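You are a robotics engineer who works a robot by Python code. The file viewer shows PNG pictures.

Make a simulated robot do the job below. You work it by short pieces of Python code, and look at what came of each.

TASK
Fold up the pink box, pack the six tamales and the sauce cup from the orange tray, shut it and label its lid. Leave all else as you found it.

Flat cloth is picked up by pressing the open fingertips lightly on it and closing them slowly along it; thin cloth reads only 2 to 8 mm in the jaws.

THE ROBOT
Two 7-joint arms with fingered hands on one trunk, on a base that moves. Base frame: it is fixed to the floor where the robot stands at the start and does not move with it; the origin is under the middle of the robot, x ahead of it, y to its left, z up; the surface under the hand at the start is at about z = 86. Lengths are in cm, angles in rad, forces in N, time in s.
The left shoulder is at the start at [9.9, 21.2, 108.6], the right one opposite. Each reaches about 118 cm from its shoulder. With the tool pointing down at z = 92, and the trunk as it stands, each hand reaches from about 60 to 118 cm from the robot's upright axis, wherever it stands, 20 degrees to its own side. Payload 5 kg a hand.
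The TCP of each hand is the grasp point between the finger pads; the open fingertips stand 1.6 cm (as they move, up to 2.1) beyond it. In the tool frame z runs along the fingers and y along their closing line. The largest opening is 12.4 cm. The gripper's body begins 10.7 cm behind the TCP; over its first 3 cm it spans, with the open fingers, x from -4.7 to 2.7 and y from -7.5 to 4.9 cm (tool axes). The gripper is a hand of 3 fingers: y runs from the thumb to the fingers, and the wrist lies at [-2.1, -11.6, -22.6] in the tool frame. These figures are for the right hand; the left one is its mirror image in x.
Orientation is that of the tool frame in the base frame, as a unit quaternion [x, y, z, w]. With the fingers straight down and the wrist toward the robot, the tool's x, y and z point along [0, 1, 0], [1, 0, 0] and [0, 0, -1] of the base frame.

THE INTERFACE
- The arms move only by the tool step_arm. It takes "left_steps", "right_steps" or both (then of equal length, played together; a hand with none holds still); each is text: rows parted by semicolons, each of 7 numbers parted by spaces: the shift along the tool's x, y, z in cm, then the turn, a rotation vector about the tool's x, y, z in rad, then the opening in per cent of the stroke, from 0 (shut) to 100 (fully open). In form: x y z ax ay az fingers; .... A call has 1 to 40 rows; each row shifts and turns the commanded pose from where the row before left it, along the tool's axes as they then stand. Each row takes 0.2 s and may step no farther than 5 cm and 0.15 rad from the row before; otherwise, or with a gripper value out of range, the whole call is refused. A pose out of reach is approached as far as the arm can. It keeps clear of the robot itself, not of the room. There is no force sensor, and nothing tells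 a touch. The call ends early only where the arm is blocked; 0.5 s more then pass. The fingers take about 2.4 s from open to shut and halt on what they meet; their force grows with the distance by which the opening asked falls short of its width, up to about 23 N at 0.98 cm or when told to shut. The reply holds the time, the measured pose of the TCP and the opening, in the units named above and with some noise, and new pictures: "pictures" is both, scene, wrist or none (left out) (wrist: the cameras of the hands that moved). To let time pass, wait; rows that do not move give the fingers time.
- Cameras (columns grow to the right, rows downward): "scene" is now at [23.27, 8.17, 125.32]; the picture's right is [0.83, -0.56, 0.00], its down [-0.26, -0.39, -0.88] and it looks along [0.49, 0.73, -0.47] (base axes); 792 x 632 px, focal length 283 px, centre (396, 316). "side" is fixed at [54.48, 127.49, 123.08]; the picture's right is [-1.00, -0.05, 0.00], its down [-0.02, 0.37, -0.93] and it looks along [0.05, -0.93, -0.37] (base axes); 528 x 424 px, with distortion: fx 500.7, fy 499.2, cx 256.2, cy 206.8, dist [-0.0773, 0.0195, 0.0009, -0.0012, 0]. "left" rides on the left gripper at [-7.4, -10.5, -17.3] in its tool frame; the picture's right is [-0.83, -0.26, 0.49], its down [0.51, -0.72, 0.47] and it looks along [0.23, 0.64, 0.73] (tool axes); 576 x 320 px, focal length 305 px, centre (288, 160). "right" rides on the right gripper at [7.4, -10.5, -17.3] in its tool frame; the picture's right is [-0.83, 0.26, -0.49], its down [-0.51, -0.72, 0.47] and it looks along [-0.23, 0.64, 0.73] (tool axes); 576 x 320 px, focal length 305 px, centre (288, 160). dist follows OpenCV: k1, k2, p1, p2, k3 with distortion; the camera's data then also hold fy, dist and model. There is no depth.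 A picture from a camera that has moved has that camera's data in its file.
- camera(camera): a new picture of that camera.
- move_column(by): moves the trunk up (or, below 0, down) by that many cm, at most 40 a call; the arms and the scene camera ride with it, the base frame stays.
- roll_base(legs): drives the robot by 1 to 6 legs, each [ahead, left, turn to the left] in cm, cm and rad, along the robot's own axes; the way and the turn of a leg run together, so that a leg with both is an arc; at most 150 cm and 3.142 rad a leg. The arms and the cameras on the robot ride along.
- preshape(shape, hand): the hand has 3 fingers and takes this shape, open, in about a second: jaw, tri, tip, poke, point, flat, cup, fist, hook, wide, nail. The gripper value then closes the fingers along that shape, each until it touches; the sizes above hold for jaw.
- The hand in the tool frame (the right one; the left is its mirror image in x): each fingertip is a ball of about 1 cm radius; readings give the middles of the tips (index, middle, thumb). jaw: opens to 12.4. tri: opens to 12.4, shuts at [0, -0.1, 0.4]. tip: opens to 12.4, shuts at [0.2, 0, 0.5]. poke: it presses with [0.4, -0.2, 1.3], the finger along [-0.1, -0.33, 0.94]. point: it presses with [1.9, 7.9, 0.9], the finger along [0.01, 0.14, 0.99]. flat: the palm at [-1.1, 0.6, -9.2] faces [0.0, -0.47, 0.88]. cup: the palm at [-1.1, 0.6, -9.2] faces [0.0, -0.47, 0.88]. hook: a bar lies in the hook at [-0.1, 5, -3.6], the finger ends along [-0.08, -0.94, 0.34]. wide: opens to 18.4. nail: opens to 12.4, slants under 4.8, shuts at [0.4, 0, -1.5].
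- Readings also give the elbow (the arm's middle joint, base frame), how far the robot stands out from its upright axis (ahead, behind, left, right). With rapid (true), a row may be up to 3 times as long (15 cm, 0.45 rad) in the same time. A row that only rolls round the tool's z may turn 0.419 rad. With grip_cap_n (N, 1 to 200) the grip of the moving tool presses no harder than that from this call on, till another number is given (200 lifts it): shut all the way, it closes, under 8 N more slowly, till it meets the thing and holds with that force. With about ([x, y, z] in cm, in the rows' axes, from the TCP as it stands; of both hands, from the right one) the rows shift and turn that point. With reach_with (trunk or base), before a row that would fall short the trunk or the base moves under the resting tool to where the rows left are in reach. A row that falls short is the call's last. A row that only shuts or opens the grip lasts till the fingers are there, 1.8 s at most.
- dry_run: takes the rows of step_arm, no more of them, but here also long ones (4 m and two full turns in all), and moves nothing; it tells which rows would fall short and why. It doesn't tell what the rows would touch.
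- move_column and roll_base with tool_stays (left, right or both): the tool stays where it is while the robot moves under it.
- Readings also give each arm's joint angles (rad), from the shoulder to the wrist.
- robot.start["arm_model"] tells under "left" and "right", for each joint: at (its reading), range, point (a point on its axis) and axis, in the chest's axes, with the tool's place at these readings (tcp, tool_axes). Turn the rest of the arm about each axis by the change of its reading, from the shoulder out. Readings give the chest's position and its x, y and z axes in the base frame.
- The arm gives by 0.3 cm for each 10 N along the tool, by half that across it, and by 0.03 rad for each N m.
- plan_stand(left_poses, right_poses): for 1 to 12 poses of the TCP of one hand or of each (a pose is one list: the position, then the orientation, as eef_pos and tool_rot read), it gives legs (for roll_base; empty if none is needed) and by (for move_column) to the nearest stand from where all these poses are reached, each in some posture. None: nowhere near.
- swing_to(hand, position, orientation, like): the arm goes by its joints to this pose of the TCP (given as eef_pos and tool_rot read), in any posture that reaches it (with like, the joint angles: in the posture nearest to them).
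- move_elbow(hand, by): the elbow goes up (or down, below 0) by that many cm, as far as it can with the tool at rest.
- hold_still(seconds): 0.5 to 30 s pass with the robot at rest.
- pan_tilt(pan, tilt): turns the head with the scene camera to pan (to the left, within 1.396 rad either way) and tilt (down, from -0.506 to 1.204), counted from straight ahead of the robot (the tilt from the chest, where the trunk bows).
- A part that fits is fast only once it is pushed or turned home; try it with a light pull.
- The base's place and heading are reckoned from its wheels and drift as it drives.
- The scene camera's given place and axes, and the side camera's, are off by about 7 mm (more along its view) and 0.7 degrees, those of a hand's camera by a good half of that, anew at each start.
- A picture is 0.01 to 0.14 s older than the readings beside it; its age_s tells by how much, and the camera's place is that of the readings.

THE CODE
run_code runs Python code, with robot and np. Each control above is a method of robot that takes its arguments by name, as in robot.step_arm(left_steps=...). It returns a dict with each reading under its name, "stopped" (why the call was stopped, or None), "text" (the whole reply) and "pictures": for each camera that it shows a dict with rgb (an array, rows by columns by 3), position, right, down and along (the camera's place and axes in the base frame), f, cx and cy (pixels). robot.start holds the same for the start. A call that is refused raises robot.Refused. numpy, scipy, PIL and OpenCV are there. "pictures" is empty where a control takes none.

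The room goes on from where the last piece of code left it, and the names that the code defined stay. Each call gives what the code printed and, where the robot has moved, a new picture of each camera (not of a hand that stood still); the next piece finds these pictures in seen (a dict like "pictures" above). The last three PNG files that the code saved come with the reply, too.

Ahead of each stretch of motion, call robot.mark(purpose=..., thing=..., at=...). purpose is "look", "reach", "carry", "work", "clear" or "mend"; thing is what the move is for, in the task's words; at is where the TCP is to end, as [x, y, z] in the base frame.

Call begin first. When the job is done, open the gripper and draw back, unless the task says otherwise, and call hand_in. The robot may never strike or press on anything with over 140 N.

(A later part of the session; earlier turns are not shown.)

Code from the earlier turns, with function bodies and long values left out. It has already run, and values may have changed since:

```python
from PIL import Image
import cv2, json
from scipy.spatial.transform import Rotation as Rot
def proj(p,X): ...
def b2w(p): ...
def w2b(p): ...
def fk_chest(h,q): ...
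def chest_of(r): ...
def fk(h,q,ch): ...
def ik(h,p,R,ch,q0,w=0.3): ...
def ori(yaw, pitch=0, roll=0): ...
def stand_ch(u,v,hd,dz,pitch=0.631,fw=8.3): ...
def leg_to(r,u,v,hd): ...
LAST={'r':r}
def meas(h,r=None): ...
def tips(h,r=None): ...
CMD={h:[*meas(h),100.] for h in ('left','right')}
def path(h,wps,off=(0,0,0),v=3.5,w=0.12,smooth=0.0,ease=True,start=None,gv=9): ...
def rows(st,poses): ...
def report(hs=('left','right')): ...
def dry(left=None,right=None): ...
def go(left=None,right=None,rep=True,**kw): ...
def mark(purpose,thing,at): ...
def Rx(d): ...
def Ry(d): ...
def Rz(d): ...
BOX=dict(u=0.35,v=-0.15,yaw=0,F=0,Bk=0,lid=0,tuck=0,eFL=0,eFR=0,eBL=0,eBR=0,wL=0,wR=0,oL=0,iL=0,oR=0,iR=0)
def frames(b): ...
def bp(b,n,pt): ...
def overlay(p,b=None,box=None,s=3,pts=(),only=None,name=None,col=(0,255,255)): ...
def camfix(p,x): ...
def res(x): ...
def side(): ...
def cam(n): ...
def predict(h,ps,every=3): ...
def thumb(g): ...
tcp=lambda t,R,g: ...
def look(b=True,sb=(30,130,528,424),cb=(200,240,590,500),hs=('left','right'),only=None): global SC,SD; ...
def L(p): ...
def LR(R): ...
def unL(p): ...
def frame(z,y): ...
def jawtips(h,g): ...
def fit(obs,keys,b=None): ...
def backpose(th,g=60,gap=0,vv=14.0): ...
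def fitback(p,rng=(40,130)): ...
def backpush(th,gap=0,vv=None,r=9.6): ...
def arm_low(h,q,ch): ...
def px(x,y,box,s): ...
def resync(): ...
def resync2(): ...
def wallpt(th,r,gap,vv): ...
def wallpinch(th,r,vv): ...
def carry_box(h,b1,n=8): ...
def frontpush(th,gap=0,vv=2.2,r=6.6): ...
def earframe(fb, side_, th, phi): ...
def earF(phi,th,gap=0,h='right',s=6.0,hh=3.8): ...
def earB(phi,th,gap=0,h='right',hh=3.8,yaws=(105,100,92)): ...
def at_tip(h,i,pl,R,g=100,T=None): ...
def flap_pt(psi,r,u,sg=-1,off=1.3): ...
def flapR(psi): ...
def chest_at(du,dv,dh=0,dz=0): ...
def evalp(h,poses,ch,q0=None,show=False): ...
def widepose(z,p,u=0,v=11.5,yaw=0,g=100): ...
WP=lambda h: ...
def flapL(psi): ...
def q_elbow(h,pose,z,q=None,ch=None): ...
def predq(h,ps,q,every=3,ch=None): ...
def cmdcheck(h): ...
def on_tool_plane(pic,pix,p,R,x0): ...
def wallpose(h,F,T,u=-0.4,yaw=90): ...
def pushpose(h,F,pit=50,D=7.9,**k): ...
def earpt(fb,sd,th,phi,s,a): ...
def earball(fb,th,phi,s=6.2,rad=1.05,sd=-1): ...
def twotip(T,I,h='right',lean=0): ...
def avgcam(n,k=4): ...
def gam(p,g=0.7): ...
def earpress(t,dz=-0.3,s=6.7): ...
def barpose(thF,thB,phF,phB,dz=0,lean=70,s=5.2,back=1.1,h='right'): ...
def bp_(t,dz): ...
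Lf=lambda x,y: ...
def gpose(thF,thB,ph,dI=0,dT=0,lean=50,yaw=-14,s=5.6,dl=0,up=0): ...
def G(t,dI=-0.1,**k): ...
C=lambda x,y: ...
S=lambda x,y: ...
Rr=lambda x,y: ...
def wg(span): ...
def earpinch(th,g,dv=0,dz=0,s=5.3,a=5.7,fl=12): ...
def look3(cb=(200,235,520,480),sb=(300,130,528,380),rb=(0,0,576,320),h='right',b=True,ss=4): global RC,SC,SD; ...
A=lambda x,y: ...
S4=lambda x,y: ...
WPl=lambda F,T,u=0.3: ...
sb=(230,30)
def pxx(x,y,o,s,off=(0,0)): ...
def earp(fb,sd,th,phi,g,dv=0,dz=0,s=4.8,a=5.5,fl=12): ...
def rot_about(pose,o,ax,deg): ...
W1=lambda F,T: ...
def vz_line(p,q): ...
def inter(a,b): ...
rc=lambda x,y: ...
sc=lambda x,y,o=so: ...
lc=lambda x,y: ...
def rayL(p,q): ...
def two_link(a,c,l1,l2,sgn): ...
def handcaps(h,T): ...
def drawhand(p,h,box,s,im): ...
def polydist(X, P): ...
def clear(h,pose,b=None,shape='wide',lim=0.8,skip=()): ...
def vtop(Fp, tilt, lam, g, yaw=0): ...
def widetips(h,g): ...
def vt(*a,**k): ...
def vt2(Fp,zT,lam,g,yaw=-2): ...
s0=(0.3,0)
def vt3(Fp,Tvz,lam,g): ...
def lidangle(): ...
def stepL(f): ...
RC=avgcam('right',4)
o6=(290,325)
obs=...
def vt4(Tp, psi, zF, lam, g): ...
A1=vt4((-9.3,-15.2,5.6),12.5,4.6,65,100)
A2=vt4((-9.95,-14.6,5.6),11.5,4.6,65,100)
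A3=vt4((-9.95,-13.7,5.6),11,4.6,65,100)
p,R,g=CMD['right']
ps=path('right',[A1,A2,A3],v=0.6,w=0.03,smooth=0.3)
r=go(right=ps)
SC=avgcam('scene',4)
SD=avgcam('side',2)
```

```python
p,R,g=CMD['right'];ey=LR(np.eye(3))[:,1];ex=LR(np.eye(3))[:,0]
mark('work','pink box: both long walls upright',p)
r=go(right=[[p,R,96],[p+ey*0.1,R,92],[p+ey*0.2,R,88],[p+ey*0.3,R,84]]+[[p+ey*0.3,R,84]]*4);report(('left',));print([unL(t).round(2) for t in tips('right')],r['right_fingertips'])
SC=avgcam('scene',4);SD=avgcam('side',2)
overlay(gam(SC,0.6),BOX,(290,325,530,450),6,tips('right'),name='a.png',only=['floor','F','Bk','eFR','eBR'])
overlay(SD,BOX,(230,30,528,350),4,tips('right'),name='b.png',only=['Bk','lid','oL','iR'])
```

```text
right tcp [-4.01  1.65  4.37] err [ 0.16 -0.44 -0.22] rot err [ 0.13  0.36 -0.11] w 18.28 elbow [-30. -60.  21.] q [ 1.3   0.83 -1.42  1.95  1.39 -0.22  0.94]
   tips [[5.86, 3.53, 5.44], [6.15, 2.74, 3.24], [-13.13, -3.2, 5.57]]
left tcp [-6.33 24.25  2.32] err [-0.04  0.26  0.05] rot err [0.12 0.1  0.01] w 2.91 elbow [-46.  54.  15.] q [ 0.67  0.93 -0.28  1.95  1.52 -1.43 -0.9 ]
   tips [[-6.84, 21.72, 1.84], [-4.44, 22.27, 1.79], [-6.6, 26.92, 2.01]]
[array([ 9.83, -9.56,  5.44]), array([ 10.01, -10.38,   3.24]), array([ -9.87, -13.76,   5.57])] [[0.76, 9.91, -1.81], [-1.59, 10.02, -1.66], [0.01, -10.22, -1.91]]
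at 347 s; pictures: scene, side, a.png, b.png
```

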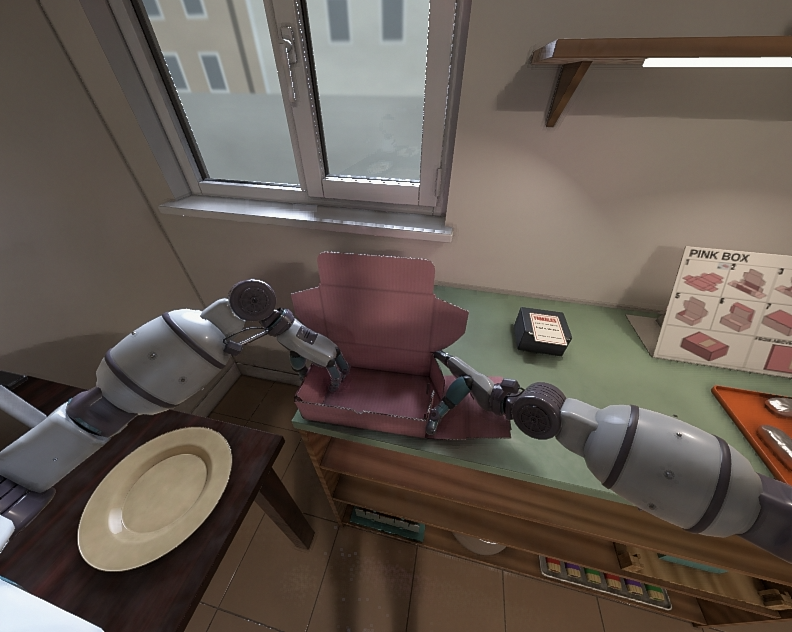

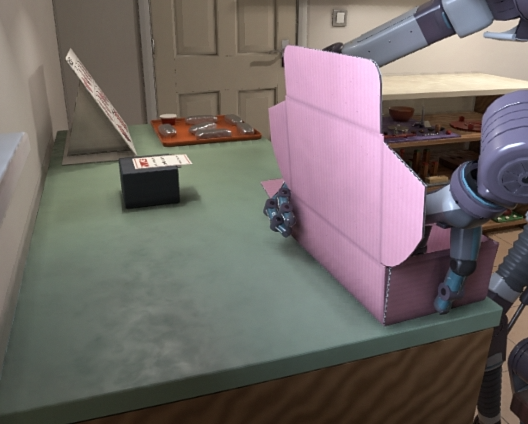

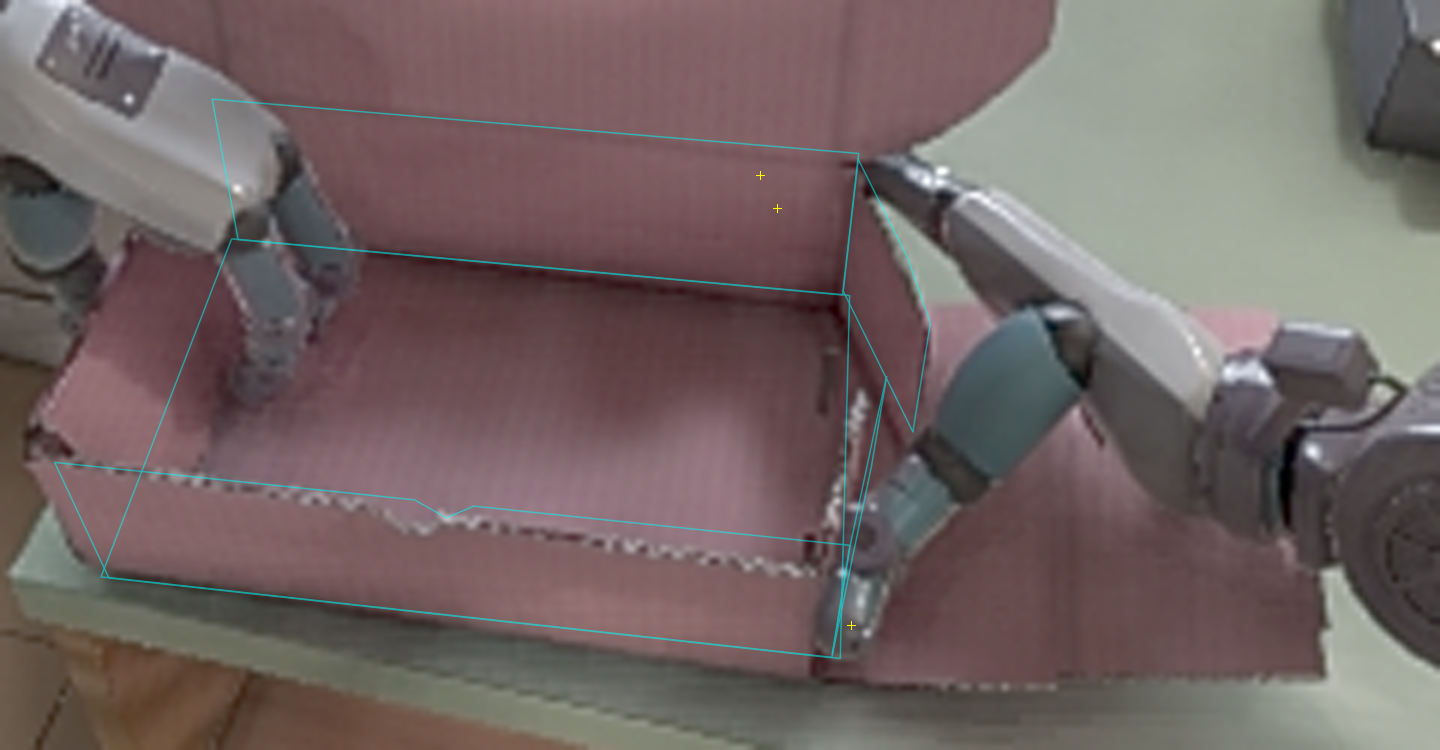

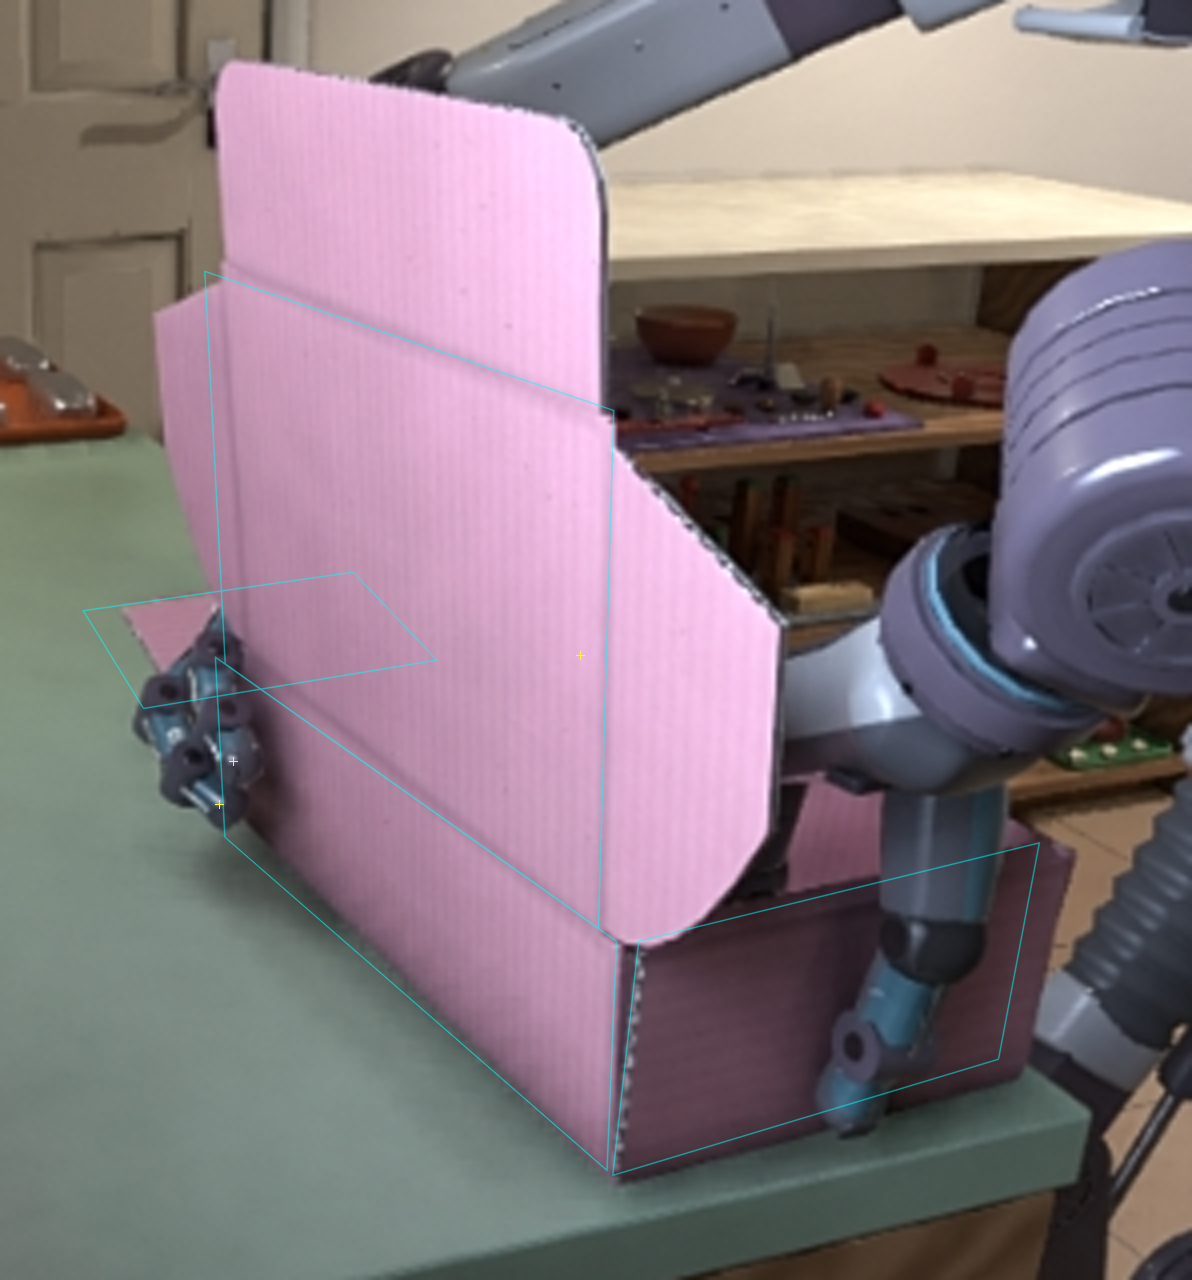

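```python
p,R,g=CMD['right'];piv=tips('right')[2]+LR(np.eye(3))@np.array([0.55,0.65,0])
q_=rot_about([p,R,g],piv,(0,0,1),3.0);q_[0]=q_[0]+ey*0.35+ex*0.35
r=go(right=path('right',[q_],v=0.25,w=0.015));report(('left',));print([unL(t).round(2) for t in tips('right')],r['right_fingertips'])
SC=avgcam('scene',4);SD=avgcam('side',2);LC=avgcam('left',3)
overlay(gam(SC,0.6),BOX,(290,325,530,450),6,tips('right'),name='a.png',only=['floor','F','Bk','eFR','eBR'])
overlay(SD,BOX,(230,30,528,350),4,tips('right'),name='b.png',only=['Bk','lid','oL','iR'])
overlay(gam(LC,0.5),None,(100,0,440,320),3,name='c.png')
```

```text
right tcp [-3.91  2.47  4.66] err [ 0.21 -0.45  0.07] rot err [ 0.17  0.22 -0.78] w 18.2 elbow [-28. -59.  22.] q [ 1.32  0.81 -1.44  1.92  1.59 -0.23  0.74]
   tips [[5.85, 4.57, 5.69], [6.2, 3.97, 3.56], [-12.71, -2.64, 5.74]]
left tcp [-6.33 24.25  2.41] err [-0.04  0.26  0.14] rot err [0.24 0.09 0.26] w 2.96 elbow [-45.  54.  15.] q [ 0.67  0.94 -0.28  1.95  1.52 -1.43 -0.9 ]
   tips [[-6.83, 21.72, 1.92], [-4.43, 22.27, 1.88], [-6.76, 27.3, 1.9]]
[array([ 9.96, -8.52,  5.69]), array([10.23, -9.16,  3.56]), array([ -9.38, -13.26,   5.74])] [[0.63, 9.83, -1.93], [-1.59, 10.02, -1.66], [-0.04, -10.07, -1.82]]
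at 349 s; pictures: scene, right, side, a.png, b.png, c.png
```

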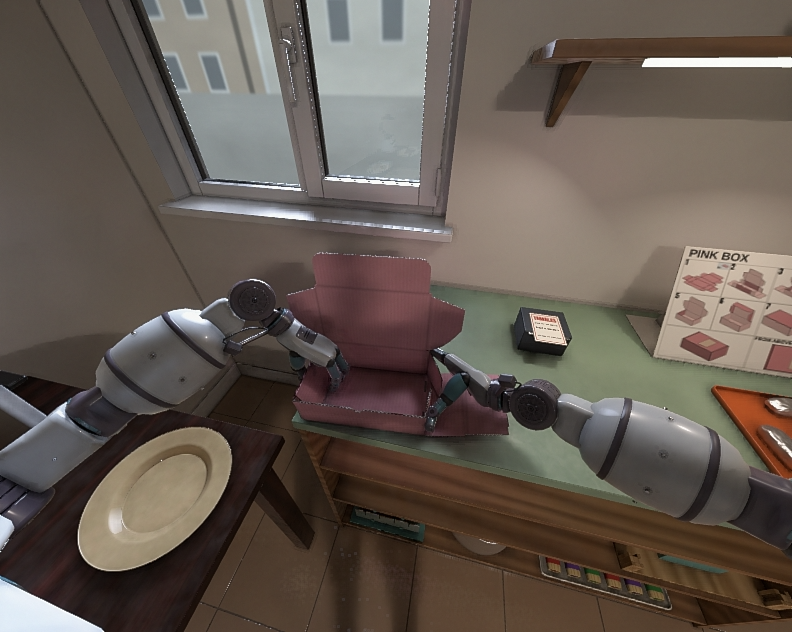

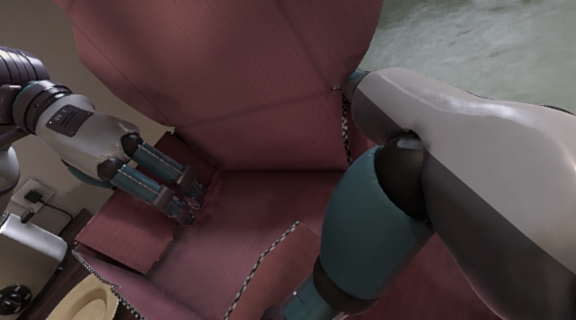

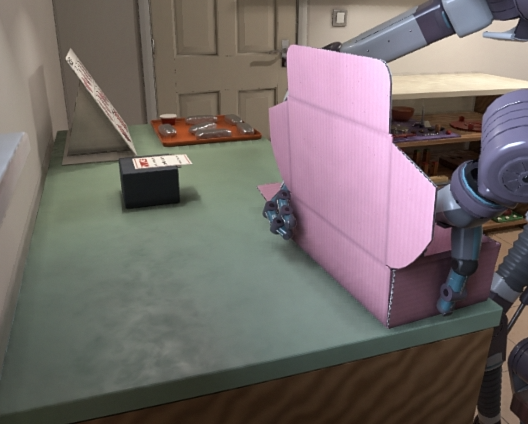

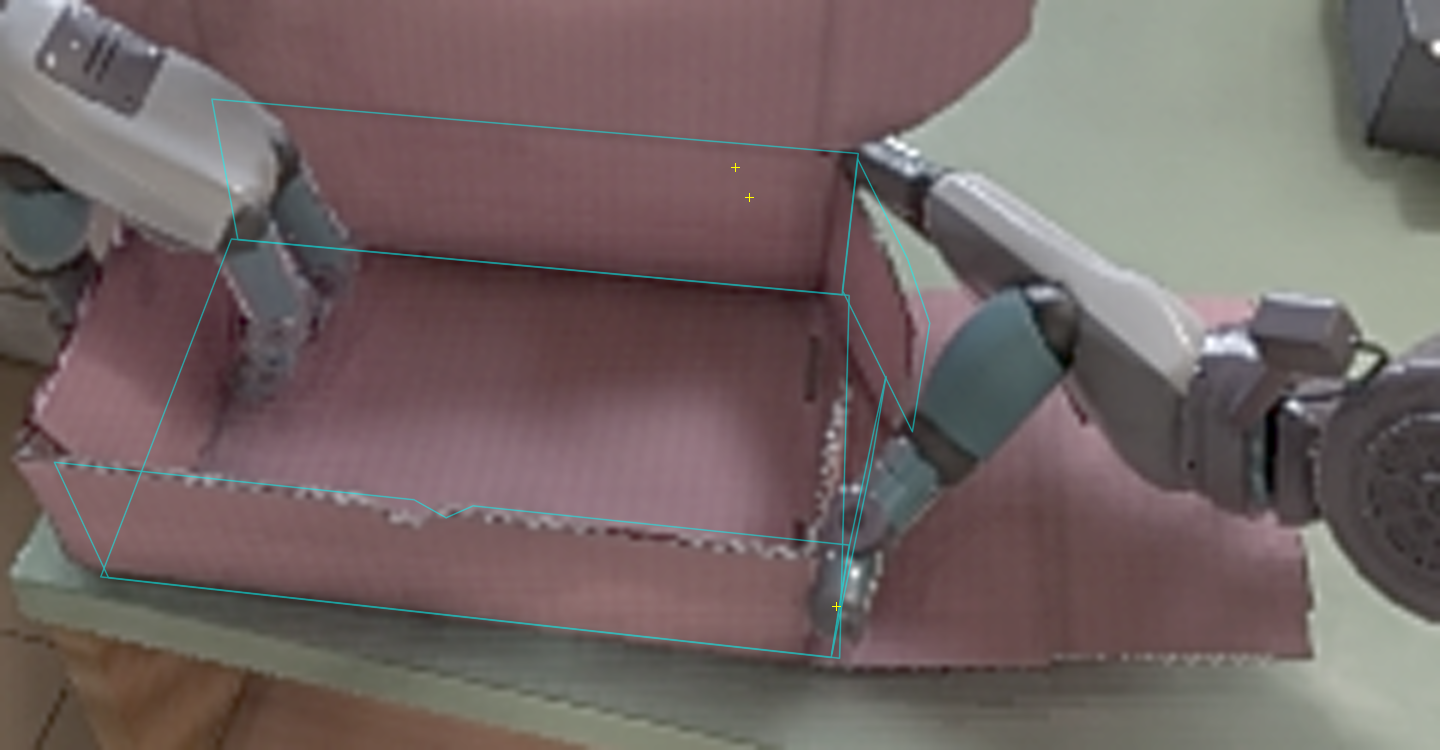

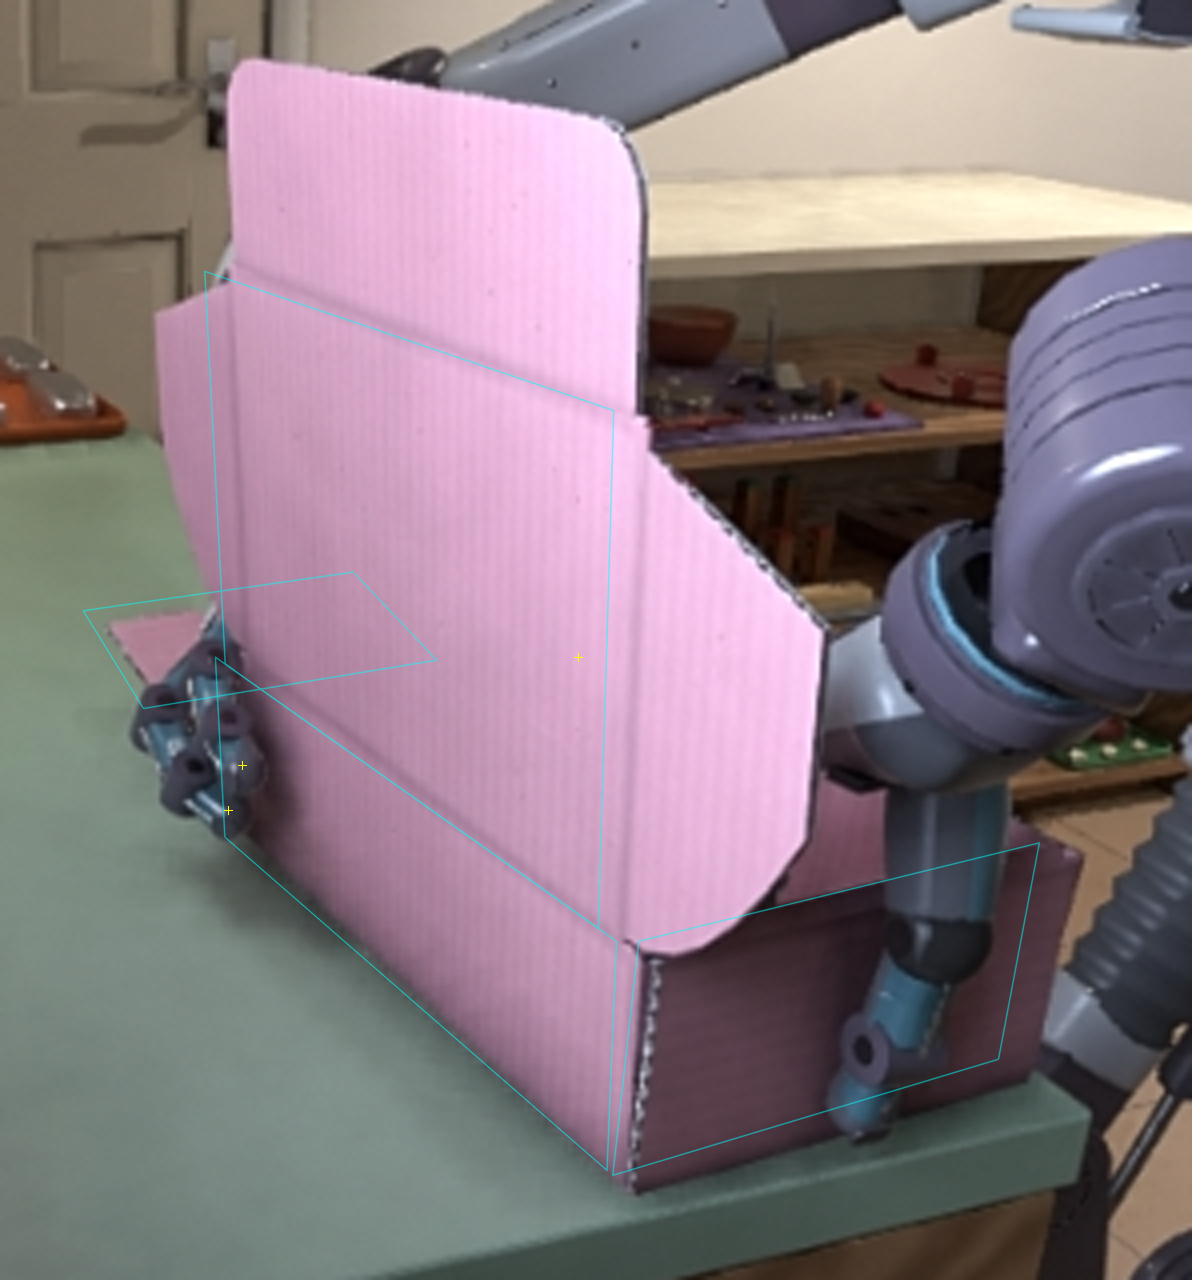

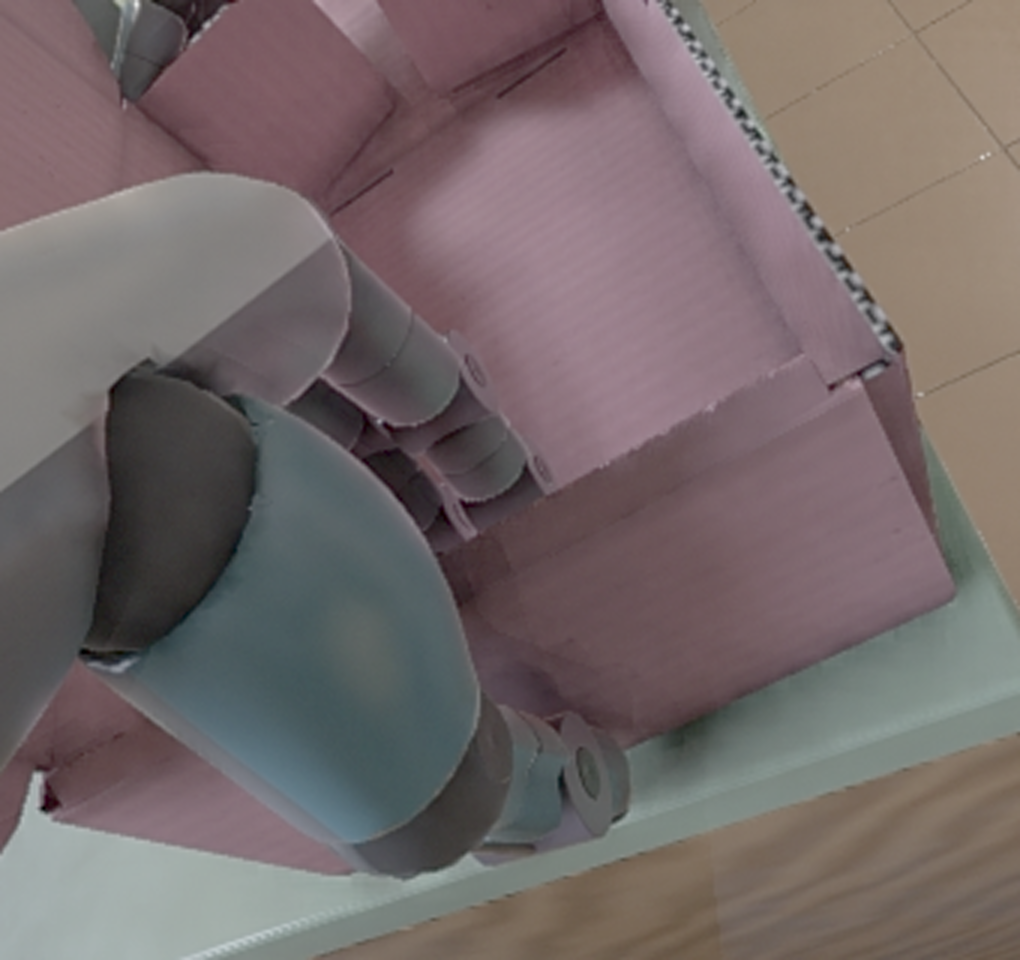

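```python
SC=avgcam('scene');SD=avgcam('side');RC=avgcam('right');LC=avgcam('left')
overlay(SC,None,(250,280,560,480),5,name='a.png')
overlay(SD,None,(200,20,528,380),3,name='b.png')
Image.fromarray(np.vstack([cv2.resize(RC['rgb'],None,fx=2,fy=2,interpolation=cv2.INTER_CUBIC),cv2.resize(LC['rgb'],None,fx=2,fy=2,interpolation=cv2.INTER_CUBIC)])).save('c.png')
```

```text
at 349 s; pictures: a.png, b.png, c.png
```

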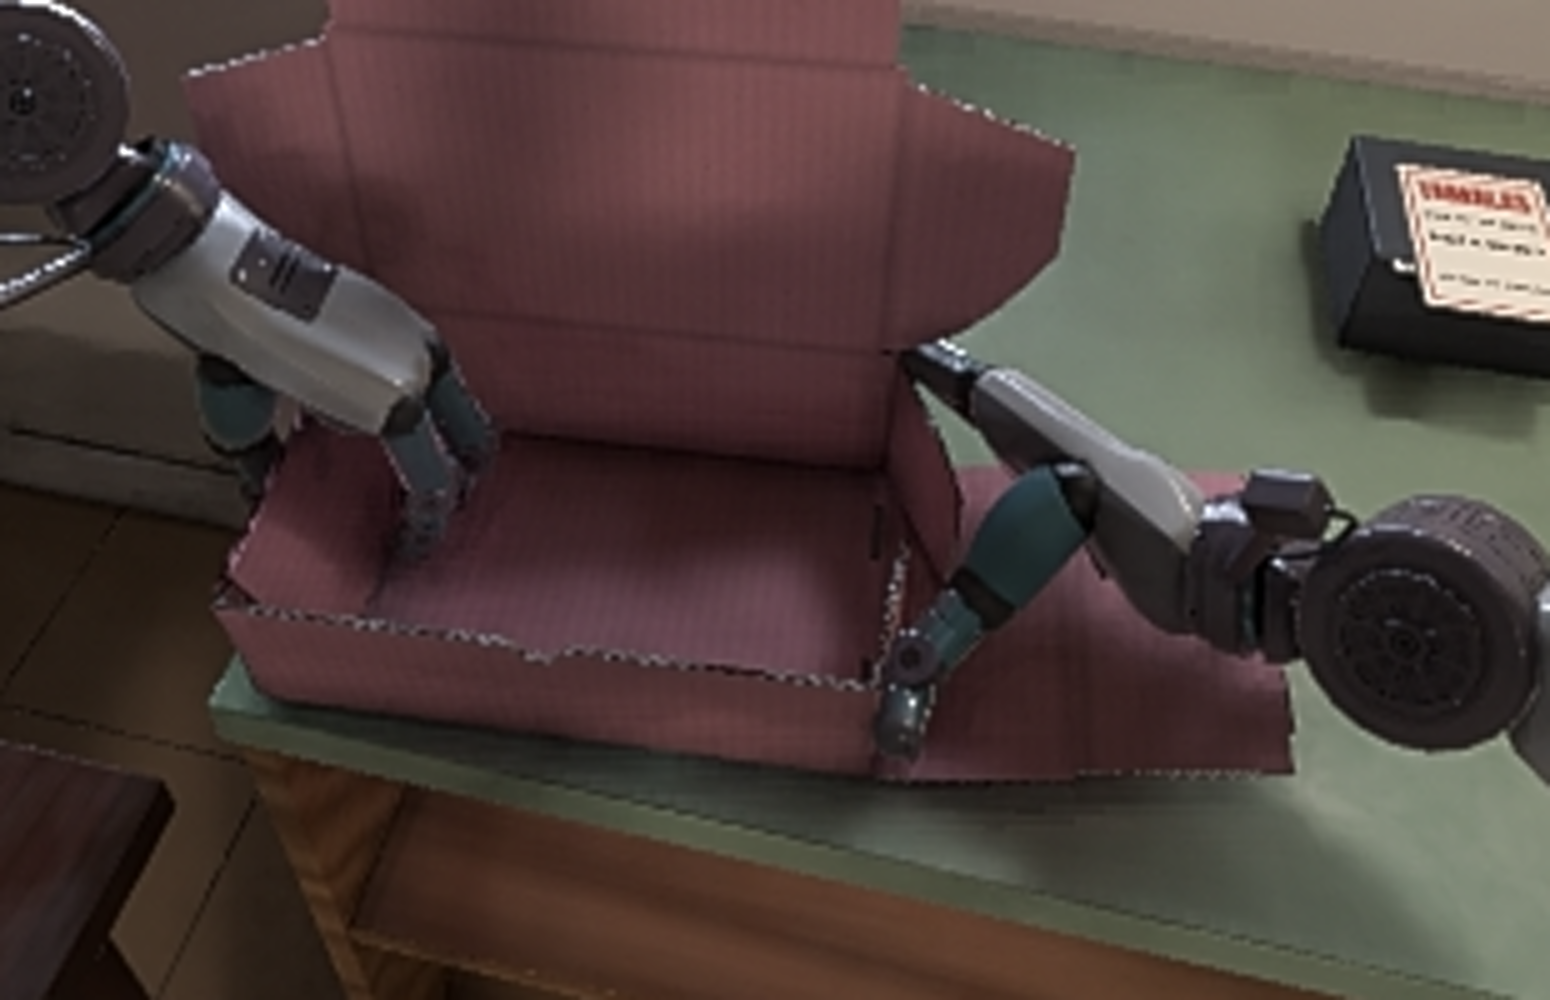

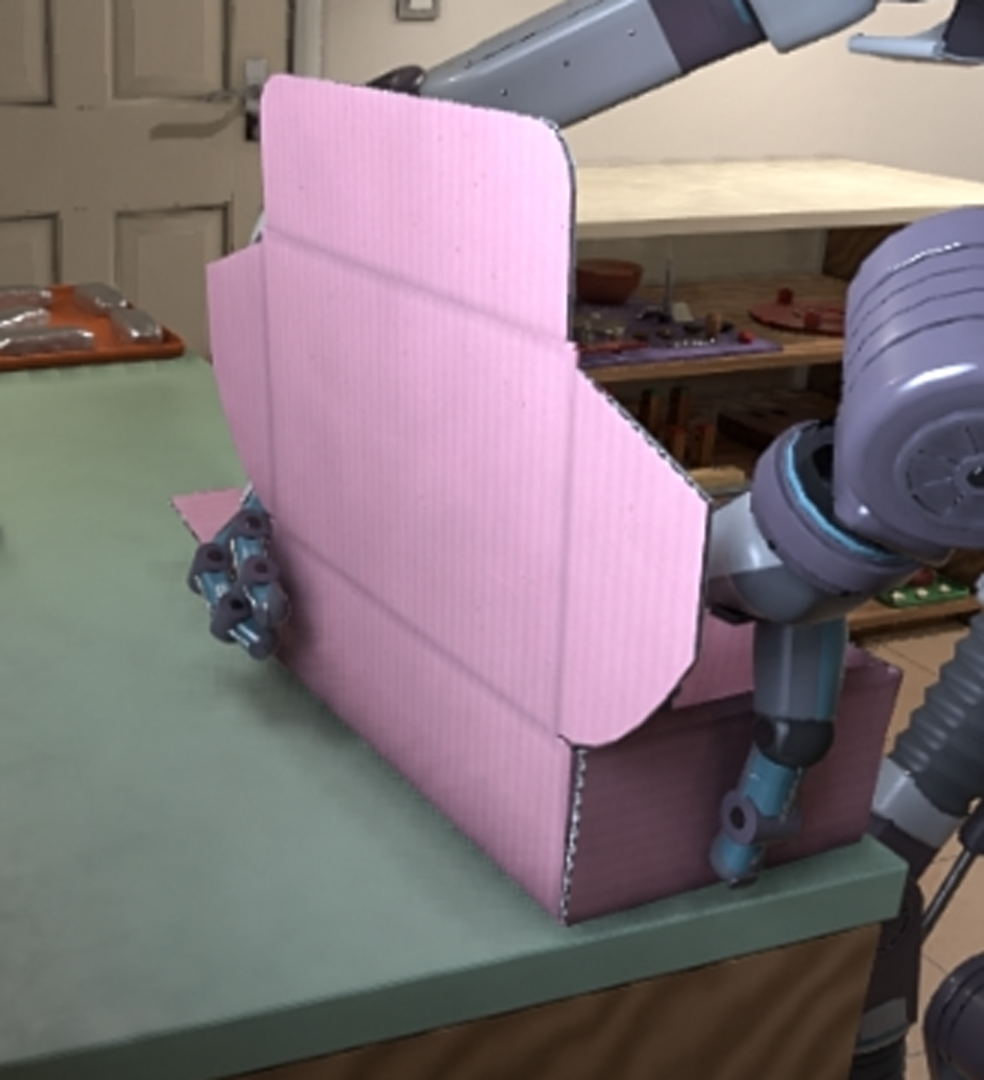

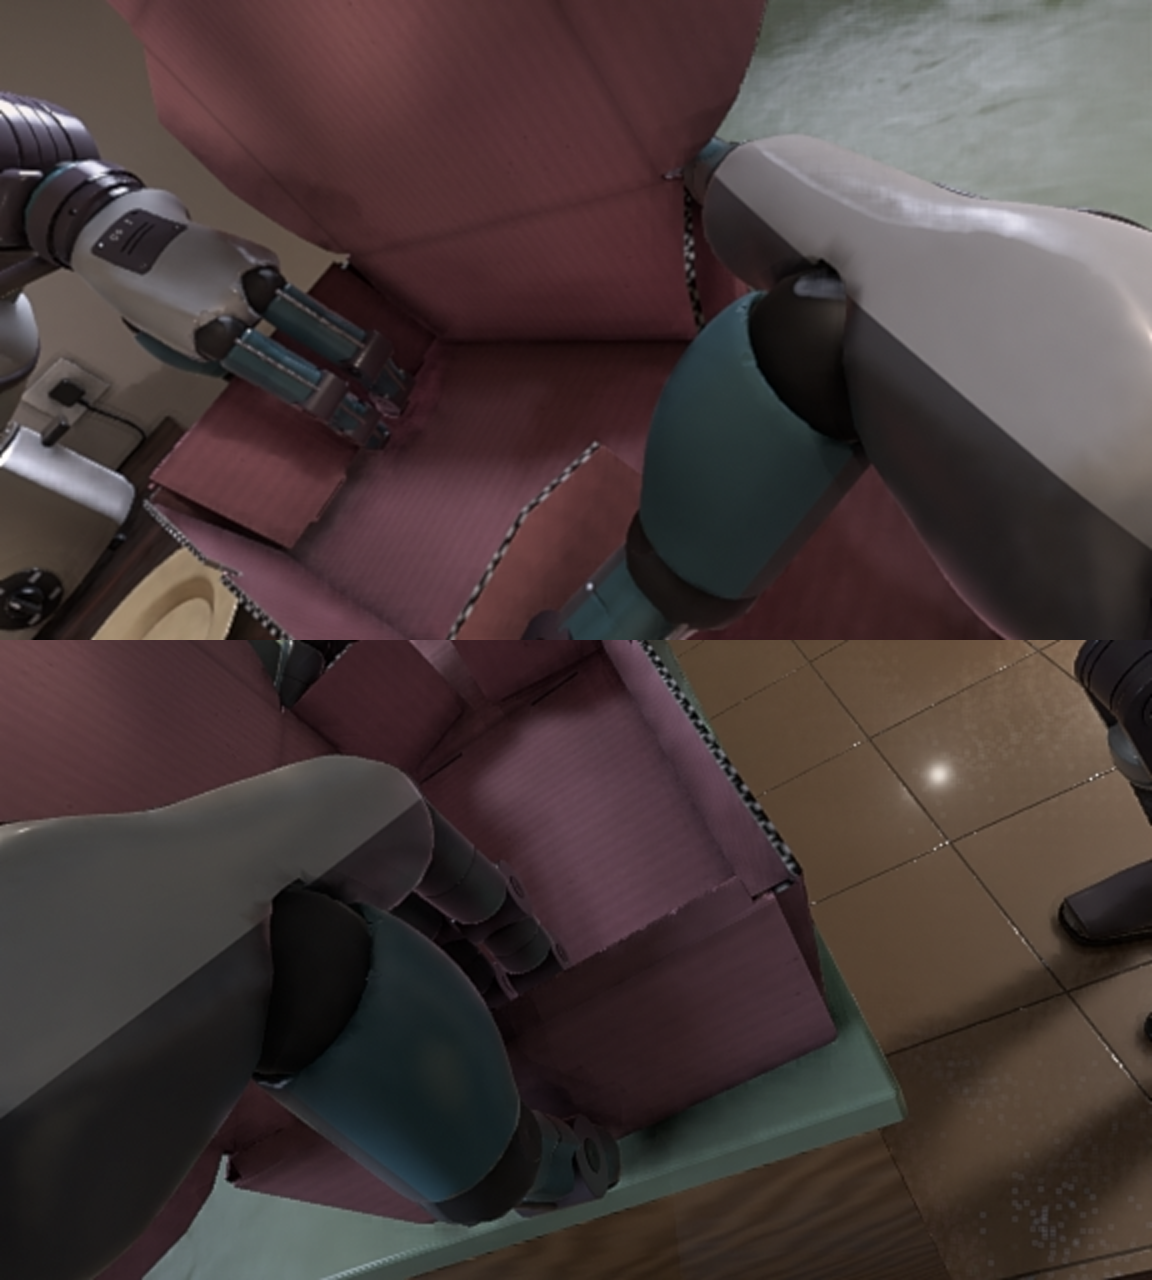

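```python
o=(250,280);s=5
obs=[(SC,('F',(-8.3,13.45)),pxx(215,603,o,s,(2.6,0.3))),(SC,('F',(-8.3,-13.45)),pxx(875,690,o,s,(0.3,0))),(SC,('F',(0,-13.45)),pxx(875,775,o,s,(0.3,0))),
(SC,('F',(0,13.45)),pxx(265,700,o,s,(2.6,0.3))),(SC,('Bk',(0,-13.45)),pxx(885,467,o,s,(0.3,0))),(SC,('Bk',(8.3,-13.45)),pxx(890,352,o,s,(0.3,0))),
(SC,('wR',(15.3,0)),pxx(905,85,o,s,(0.5,0))),(SC,('wR',(12.5,-7.5)),pxx(1075,152,o,s,(0.3,0))),(SC,('wL',(12.5,7.5)),pxx(187,75,o,s,(2.6,0.3))),
(SD,('Bk',(0,13.45)),pxx(565,922,(200,20),3)),(SD,('wL',(12.5,7.5)),pxx(708,500,(200,20),3)),(SD,('wR',(12.5,-7.5)),pxx(207,265,(200,20),3))]
nb=fit(obs,['u','v','yaw','F','Bk','lid'])
b=dict(BOX,**nb)
pts=list(tips('left'))+list(tips('right'))
overlay(SC,b,(250,280,560,480),5,pts,name='a.png');overlay(SD,b,(200,20,528,380),3,pts,name='b.png')
overlay(gam(LC,0.7),b,(100,0,460,320),4,pts,name='c.png')
BOX.update(nb)
print('R tips local',[unL(t).round(2) for t in tips('right')]);print('L tips local',[unL(t).round(2) for t in tips('left')])
p,R=meas('right');print(Rz(-BOX['yaw'])@R, unL(p))
print(CMD)
```

```text
{'u': -5.5, 'v': 12.9, 'yaw': 6.6, 'F': 85.8, 'Bk': 85.2, 'lid': 1.5} res 4.5
R tips local [array([10.29, -9.61,  5.69]), array([ 10.57, -10.24,   3.56]), array([ -8.97, -14.65,   5.74])]
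L tips local [array([-0.36,  8.88,  1.92]), array([2.09, 9.16, 1.88]), array([ 0.36, 14.41,  1.9 ])]
[[-0.07  0.97 -0.24]
 [ 0.41  0.24  0.88]
 [ 0.91 -0.04 -0.42]] [  0.35 -10.58   4.66]
{'left': [array([-6.29, 23.99,  2.27]), array([[ 0.99,  0.15,  0.  ],
       [ 0.15, -0.99,  0.  ],
       [ 0.  ,  0.  , -1.  ]]), 24], 'right': [array([-4.12,  2.92,  4.59]), array([[-0.13,  0.93, -0.34],
       [ 0.4 ,  0.37,  0.84],
       [ 0.91, -0.03, -0.42]]), 84.0]}
at 349 s; pictures: a.png, b.png, c.png
```

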